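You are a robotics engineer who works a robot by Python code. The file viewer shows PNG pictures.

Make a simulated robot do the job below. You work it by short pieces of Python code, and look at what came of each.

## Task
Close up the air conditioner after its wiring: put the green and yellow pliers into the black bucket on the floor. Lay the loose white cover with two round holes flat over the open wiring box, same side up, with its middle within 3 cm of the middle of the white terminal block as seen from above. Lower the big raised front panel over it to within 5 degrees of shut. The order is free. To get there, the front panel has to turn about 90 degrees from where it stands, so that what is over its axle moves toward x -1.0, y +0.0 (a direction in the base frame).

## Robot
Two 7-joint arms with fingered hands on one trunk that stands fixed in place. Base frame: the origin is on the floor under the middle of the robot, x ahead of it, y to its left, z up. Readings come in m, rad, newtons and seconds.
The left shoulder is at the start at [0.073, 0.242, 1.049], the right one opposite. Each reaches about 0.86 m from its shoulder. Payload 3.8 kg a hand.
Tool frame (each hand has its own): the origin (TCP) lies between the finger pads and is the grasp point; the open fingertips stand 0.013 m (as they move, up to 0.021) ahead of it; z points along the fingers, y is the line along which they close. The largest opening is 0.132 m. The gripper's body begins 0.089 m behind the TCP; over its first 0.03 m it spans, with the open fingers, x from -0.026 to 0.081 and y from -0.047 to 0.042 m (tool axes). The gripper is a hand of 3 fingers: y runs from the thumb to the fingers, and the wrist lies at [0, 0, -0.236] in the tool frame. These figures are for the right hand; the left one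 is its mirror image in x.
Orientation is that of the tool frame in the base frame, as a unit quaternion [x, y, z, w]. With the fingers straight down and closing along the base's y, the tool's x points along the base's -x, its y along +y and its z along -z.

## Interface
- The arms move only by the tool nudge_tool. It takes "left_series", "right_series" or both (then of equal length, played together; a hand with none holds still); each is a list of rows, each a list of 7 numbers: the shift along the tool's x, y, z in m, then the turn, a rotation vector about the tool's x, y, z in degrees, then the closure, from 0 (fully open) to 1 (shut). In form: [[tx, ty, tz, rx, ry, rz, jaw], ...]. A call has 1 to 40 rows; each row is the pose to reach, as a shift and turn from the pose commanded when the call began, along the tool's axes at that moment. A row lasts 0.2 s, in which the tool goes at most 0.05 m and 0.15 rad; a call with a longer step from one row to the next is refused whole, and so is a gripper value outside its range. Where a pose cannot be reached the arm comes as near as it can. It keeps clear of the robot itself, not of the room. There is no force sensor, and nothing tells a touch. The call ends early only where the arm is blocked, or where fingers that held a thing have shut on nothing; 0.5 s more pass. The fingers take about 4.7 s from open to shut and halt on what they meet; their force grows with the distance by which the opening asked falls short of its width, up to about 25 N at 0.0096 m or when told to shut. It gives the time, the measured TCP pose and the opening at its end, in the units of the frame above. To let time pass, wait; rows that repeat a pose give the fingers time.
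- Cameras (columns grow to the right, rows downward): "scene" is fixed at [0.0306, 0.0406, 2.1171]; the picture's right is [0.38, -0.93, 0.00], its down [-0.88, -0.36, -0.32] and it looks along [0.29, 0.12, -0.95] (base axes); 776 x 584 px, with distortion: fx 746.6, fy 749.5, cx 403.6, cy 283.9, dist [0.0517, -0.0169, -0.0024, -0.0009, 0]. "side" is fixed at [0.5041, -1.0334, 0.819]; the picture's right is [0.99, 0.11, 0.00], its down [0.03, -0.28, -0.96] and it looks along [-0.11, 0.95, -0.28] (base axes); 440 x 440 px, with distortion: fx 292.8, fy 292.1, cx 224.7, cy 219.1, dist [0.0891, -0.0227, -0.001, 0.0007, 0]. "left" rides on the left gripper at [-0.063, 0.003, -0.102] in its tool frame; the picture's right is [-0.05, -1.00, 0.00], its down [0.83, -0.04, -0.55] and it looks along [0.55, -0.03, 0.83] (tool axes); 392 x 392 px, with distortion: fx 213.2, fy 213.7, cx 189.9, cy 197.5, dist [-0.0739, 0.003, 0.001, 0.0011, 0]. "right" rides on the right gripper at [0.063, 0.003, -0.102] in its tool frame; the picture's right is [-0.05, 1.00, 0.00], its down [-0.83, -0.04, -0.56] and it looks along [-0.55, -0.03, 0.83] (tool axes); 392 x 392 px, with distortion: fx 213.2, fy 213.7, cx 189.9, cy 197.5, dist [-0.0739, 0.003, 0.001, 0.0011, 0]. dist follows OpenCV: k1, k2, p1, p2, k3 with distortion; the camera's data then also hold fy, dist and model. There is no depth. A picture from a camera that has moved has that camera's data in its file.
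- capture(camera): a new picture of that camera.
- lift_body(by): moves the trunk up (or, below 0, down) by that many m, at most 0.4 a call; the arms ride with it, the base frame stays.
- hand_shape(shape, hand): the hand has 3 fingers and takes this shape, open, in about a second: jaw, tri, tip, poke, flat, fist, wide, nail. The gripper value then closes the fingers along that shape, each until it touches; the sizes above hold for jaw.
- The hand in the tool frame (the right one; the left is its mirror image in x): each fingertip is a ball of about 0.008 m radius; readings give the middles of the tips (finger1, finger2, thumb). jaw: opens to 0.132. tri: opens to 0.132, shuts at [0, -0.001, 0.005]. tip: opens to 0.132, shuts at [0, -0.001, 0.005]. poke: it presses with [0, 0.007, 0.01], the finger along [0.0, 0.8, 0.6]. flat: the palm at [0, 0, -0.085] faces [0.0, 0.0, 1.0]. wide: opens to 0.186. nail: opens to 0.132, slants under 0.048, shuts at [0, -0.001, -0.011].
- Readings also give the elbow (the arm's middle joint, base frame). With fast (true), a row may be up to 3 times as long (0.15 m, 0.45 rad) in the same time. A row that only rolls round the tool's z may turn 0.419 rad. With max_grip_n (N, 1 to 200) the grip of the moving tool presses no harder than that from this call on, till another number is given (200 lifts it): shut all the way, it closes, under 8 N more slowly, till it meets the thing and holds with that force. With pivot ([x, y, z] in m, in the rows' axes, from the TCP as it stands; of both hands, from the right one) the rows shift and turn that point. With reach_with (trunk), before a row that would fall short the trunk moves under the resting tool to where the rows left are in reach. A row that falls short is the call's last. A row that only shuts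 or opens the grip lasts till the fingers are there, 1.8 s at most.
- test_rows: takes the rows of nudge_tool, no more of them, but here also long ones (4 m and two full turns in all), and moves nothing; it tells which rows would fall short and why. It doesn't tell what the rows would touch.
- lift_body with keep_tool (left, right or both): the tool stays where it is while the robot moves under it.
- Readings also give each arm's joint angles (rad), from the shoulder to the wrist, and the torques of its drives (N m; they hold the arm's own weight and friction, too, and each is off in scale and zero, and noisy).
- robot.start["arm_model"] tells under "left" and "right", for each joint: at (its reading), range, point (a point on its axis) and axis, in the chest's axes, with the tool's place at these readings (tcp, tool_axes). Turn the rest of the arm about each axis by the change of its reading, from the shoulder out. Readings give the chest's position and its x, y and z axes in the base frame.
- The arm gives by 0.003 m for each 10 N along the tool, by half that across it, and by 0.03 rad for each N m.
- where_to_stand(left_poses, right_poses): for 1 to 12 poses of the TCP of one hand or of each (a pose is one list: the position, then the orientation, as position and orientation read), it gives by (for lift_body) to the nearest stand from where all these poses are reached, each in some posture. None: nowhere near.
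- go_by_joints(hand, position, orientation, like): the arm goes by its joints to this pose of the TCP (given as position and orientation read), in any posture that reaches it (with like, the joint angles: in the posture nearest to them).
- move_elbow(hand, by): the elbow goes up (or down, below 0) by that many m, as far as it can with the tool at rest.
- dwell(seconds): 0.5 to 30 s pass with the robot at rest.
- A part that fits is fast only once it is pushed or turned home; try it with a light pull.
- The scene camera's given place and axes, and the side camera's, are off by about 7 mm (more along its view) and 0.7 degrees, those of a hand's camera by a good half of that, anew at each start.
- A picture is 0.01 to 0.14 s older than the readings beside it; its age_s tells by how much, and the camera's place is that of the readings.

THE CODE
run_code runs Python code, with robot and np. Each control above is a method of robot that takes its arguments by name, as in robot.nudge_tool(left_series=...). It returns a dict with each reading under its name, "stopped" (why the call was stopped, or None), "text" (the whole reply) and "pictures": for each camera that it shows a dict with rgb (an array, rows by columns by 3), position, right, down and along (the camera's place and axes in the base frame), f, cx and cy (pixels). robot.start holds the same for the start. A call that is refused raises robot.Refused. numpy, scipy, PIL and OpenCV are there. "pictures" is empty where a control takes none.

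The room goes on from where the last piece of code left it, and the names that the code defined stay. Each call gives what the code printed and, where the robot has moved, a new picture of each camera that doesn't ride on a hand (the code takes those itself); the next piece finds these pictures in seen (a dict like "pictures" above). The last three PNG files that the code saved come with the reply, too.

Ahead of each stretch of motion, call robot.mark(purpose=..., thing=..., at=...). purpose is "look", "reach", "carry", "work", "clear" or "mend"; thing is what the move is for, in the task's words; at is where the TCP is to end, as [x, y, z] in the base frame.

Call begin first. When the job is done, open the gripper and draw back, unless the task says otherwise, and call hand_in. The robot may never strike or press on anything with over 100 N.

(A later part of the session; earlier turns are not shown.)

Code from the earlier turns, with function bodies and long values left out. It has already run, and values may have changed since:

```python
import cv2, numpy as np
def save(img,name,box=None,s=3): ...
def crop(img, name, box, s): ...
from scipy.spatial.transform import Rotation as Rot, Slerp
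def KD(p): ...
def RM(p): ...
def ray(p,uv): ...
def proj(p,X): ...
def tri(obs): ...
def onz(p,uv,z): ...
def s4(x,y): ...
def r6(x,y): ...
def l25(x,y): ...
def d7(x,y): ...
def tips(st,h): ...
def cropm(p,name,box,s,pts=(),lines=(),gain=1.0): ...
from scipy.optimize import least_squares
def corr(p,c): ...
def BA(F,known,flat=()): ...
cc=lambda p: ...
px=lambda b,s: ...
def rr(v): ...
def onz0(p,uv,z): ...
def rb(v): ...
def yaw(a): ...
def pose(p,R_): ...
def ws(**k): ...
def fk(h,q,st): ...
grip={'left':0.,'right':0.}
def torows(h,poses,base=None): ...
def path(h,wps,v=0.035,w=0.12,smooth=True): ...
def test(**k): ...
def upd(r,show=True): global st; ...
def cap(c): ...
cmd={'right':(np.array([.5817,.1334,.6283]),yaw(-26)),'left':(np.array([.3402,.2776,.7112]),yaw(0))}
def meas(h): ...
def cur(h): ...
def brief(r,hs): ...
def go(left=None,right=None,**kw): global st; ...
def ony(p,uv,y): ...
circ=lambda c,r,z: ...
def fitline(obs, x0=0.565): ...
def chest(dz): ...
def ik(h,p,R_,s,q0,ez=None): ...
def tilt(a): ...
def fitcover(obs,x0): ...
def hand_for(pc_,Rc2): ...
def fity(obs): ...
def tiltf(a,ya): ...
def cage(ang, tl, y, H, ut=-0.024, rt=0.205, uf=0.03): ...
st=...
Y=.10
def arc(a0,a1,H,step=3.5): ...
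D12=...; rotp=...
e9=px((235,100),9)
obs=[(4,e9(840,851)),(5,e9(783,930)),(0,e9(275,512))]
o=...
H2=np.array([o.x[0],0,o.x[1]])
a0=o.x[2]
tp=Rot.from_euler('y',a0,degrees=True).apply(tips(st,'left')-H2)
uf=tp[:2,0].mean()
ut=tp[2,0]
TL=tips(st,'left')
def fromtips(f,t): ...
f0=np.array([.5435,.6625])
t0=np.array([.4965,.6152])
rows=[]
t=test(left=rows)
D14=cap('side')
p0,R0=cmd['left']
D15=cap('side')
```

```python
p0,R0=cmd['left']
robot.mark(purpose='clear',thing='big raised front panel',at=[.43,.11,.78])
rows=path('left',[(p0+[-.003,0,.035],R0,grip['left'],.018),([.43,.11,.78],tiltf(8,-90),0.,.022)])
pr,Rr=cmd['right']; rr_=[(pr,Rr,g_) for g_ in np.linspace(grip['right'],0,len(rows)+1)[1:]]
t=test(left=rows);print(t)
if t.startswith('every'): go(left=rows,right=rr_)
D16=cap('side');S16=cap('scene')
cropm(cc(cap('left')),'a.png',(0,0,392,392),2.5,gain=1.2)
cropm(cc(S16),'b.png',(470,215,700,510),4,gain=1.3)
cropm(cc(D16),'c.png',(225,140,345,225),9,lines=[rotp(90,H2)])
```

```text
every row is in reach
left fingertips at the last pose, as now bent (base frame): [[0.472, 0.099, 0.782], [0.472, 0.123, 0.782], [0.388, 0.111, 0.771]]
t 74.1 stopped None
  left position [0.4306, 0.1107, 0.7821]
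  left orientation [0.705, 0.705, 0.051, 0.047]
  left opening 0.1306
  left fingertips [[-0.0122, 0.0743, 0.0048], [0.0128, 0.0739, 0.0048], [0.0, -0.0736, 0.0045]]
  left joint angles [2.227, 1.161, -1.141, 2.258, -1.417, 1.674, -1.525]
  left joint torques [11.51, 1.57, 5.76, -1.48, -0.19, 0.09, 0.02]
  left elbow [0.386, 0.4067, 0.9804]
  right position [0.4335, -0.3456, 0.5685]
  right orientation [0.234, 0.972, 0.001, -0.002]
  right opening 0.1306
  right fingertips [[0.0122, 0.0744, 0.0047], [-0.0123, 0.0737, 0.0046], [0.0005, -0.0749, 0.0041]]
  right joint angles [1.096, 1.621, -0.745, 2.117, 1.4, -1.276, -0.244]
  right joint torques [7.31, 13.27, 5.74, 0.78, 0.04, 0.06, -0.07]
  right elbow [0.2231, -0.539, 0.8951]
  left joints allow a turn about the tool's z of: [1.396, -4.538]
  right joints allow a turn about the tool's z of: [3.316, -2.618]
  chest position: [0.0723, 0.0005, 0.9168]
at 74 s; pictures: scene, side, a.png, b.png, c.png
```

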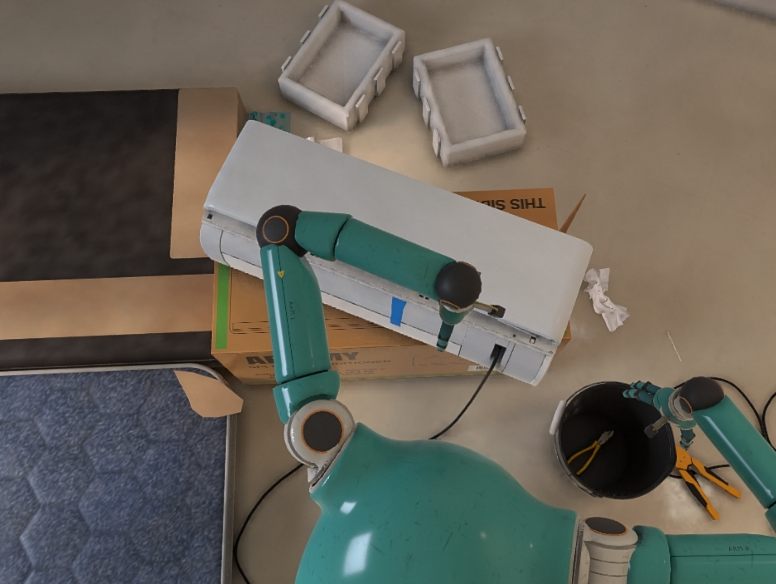

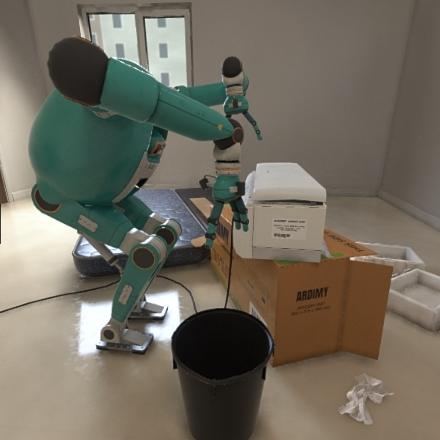

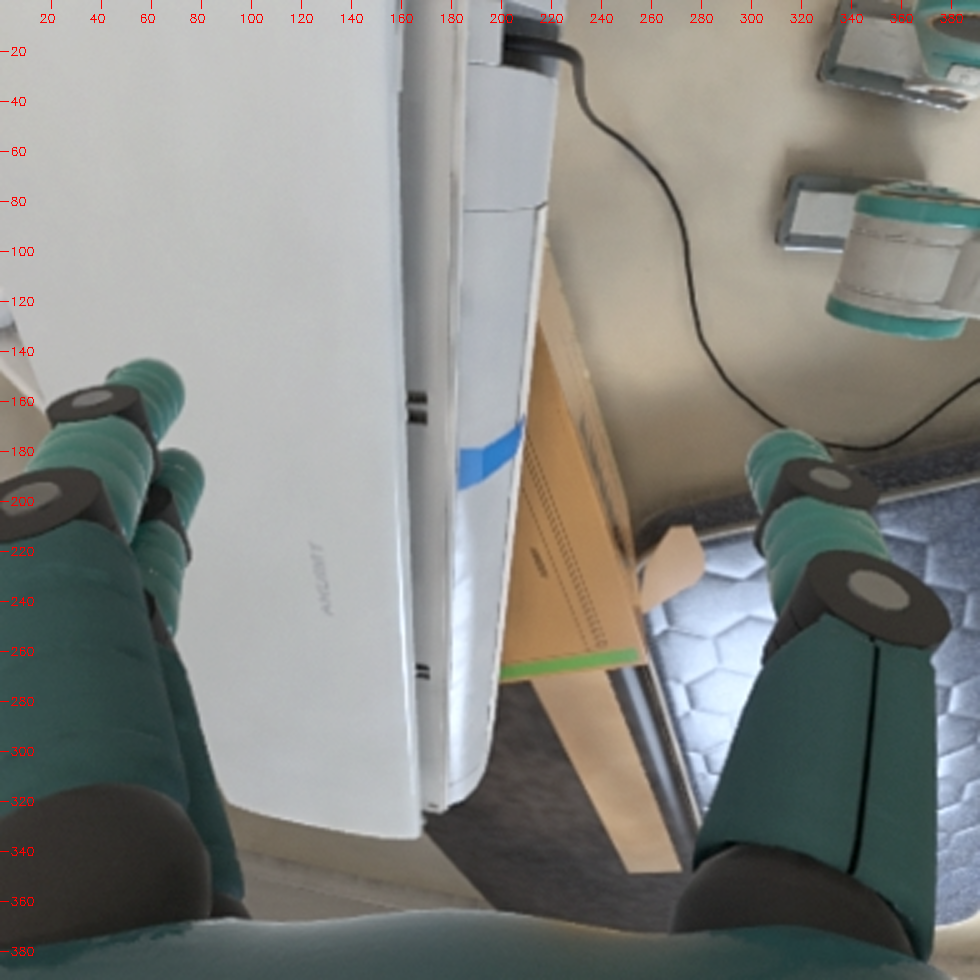

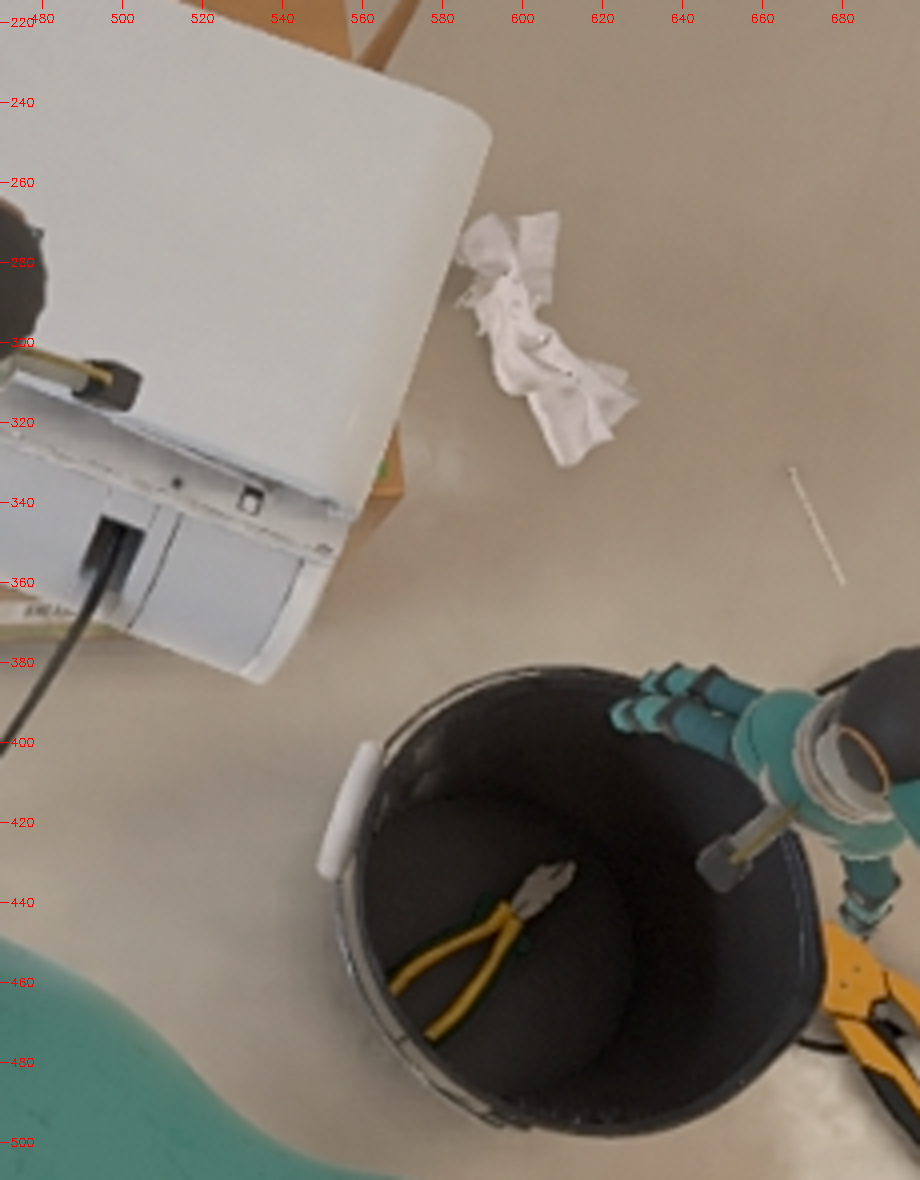

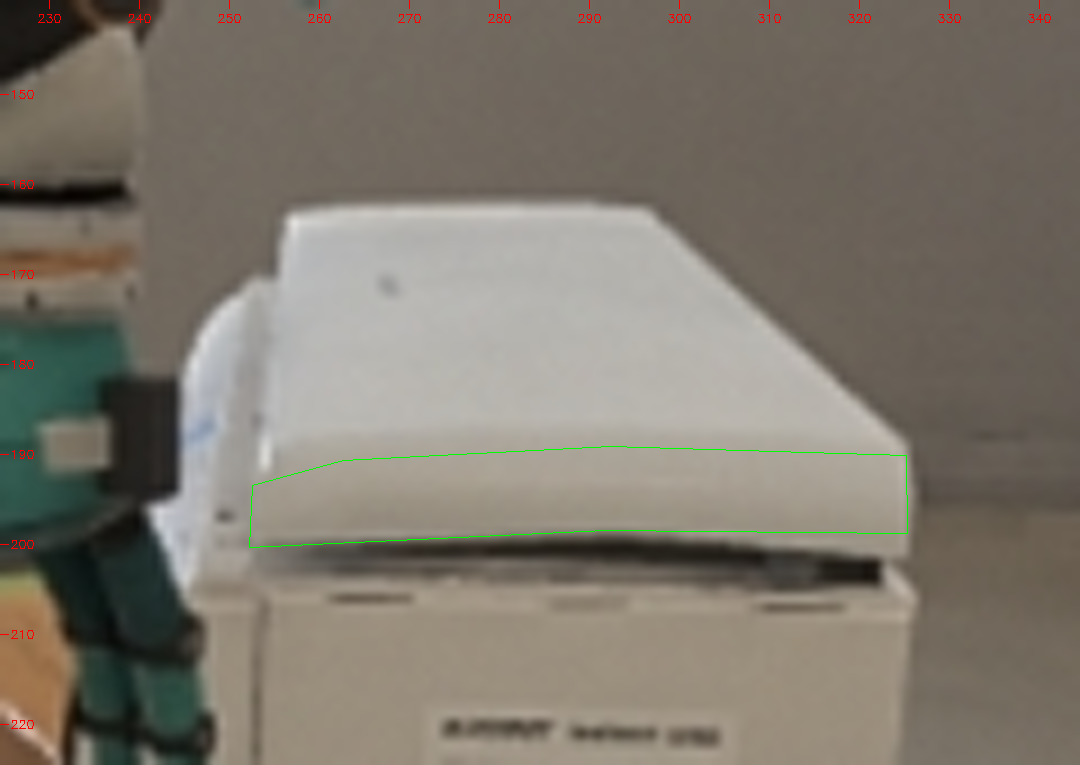

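Request:
hand_in()

```text
Handed in.
```

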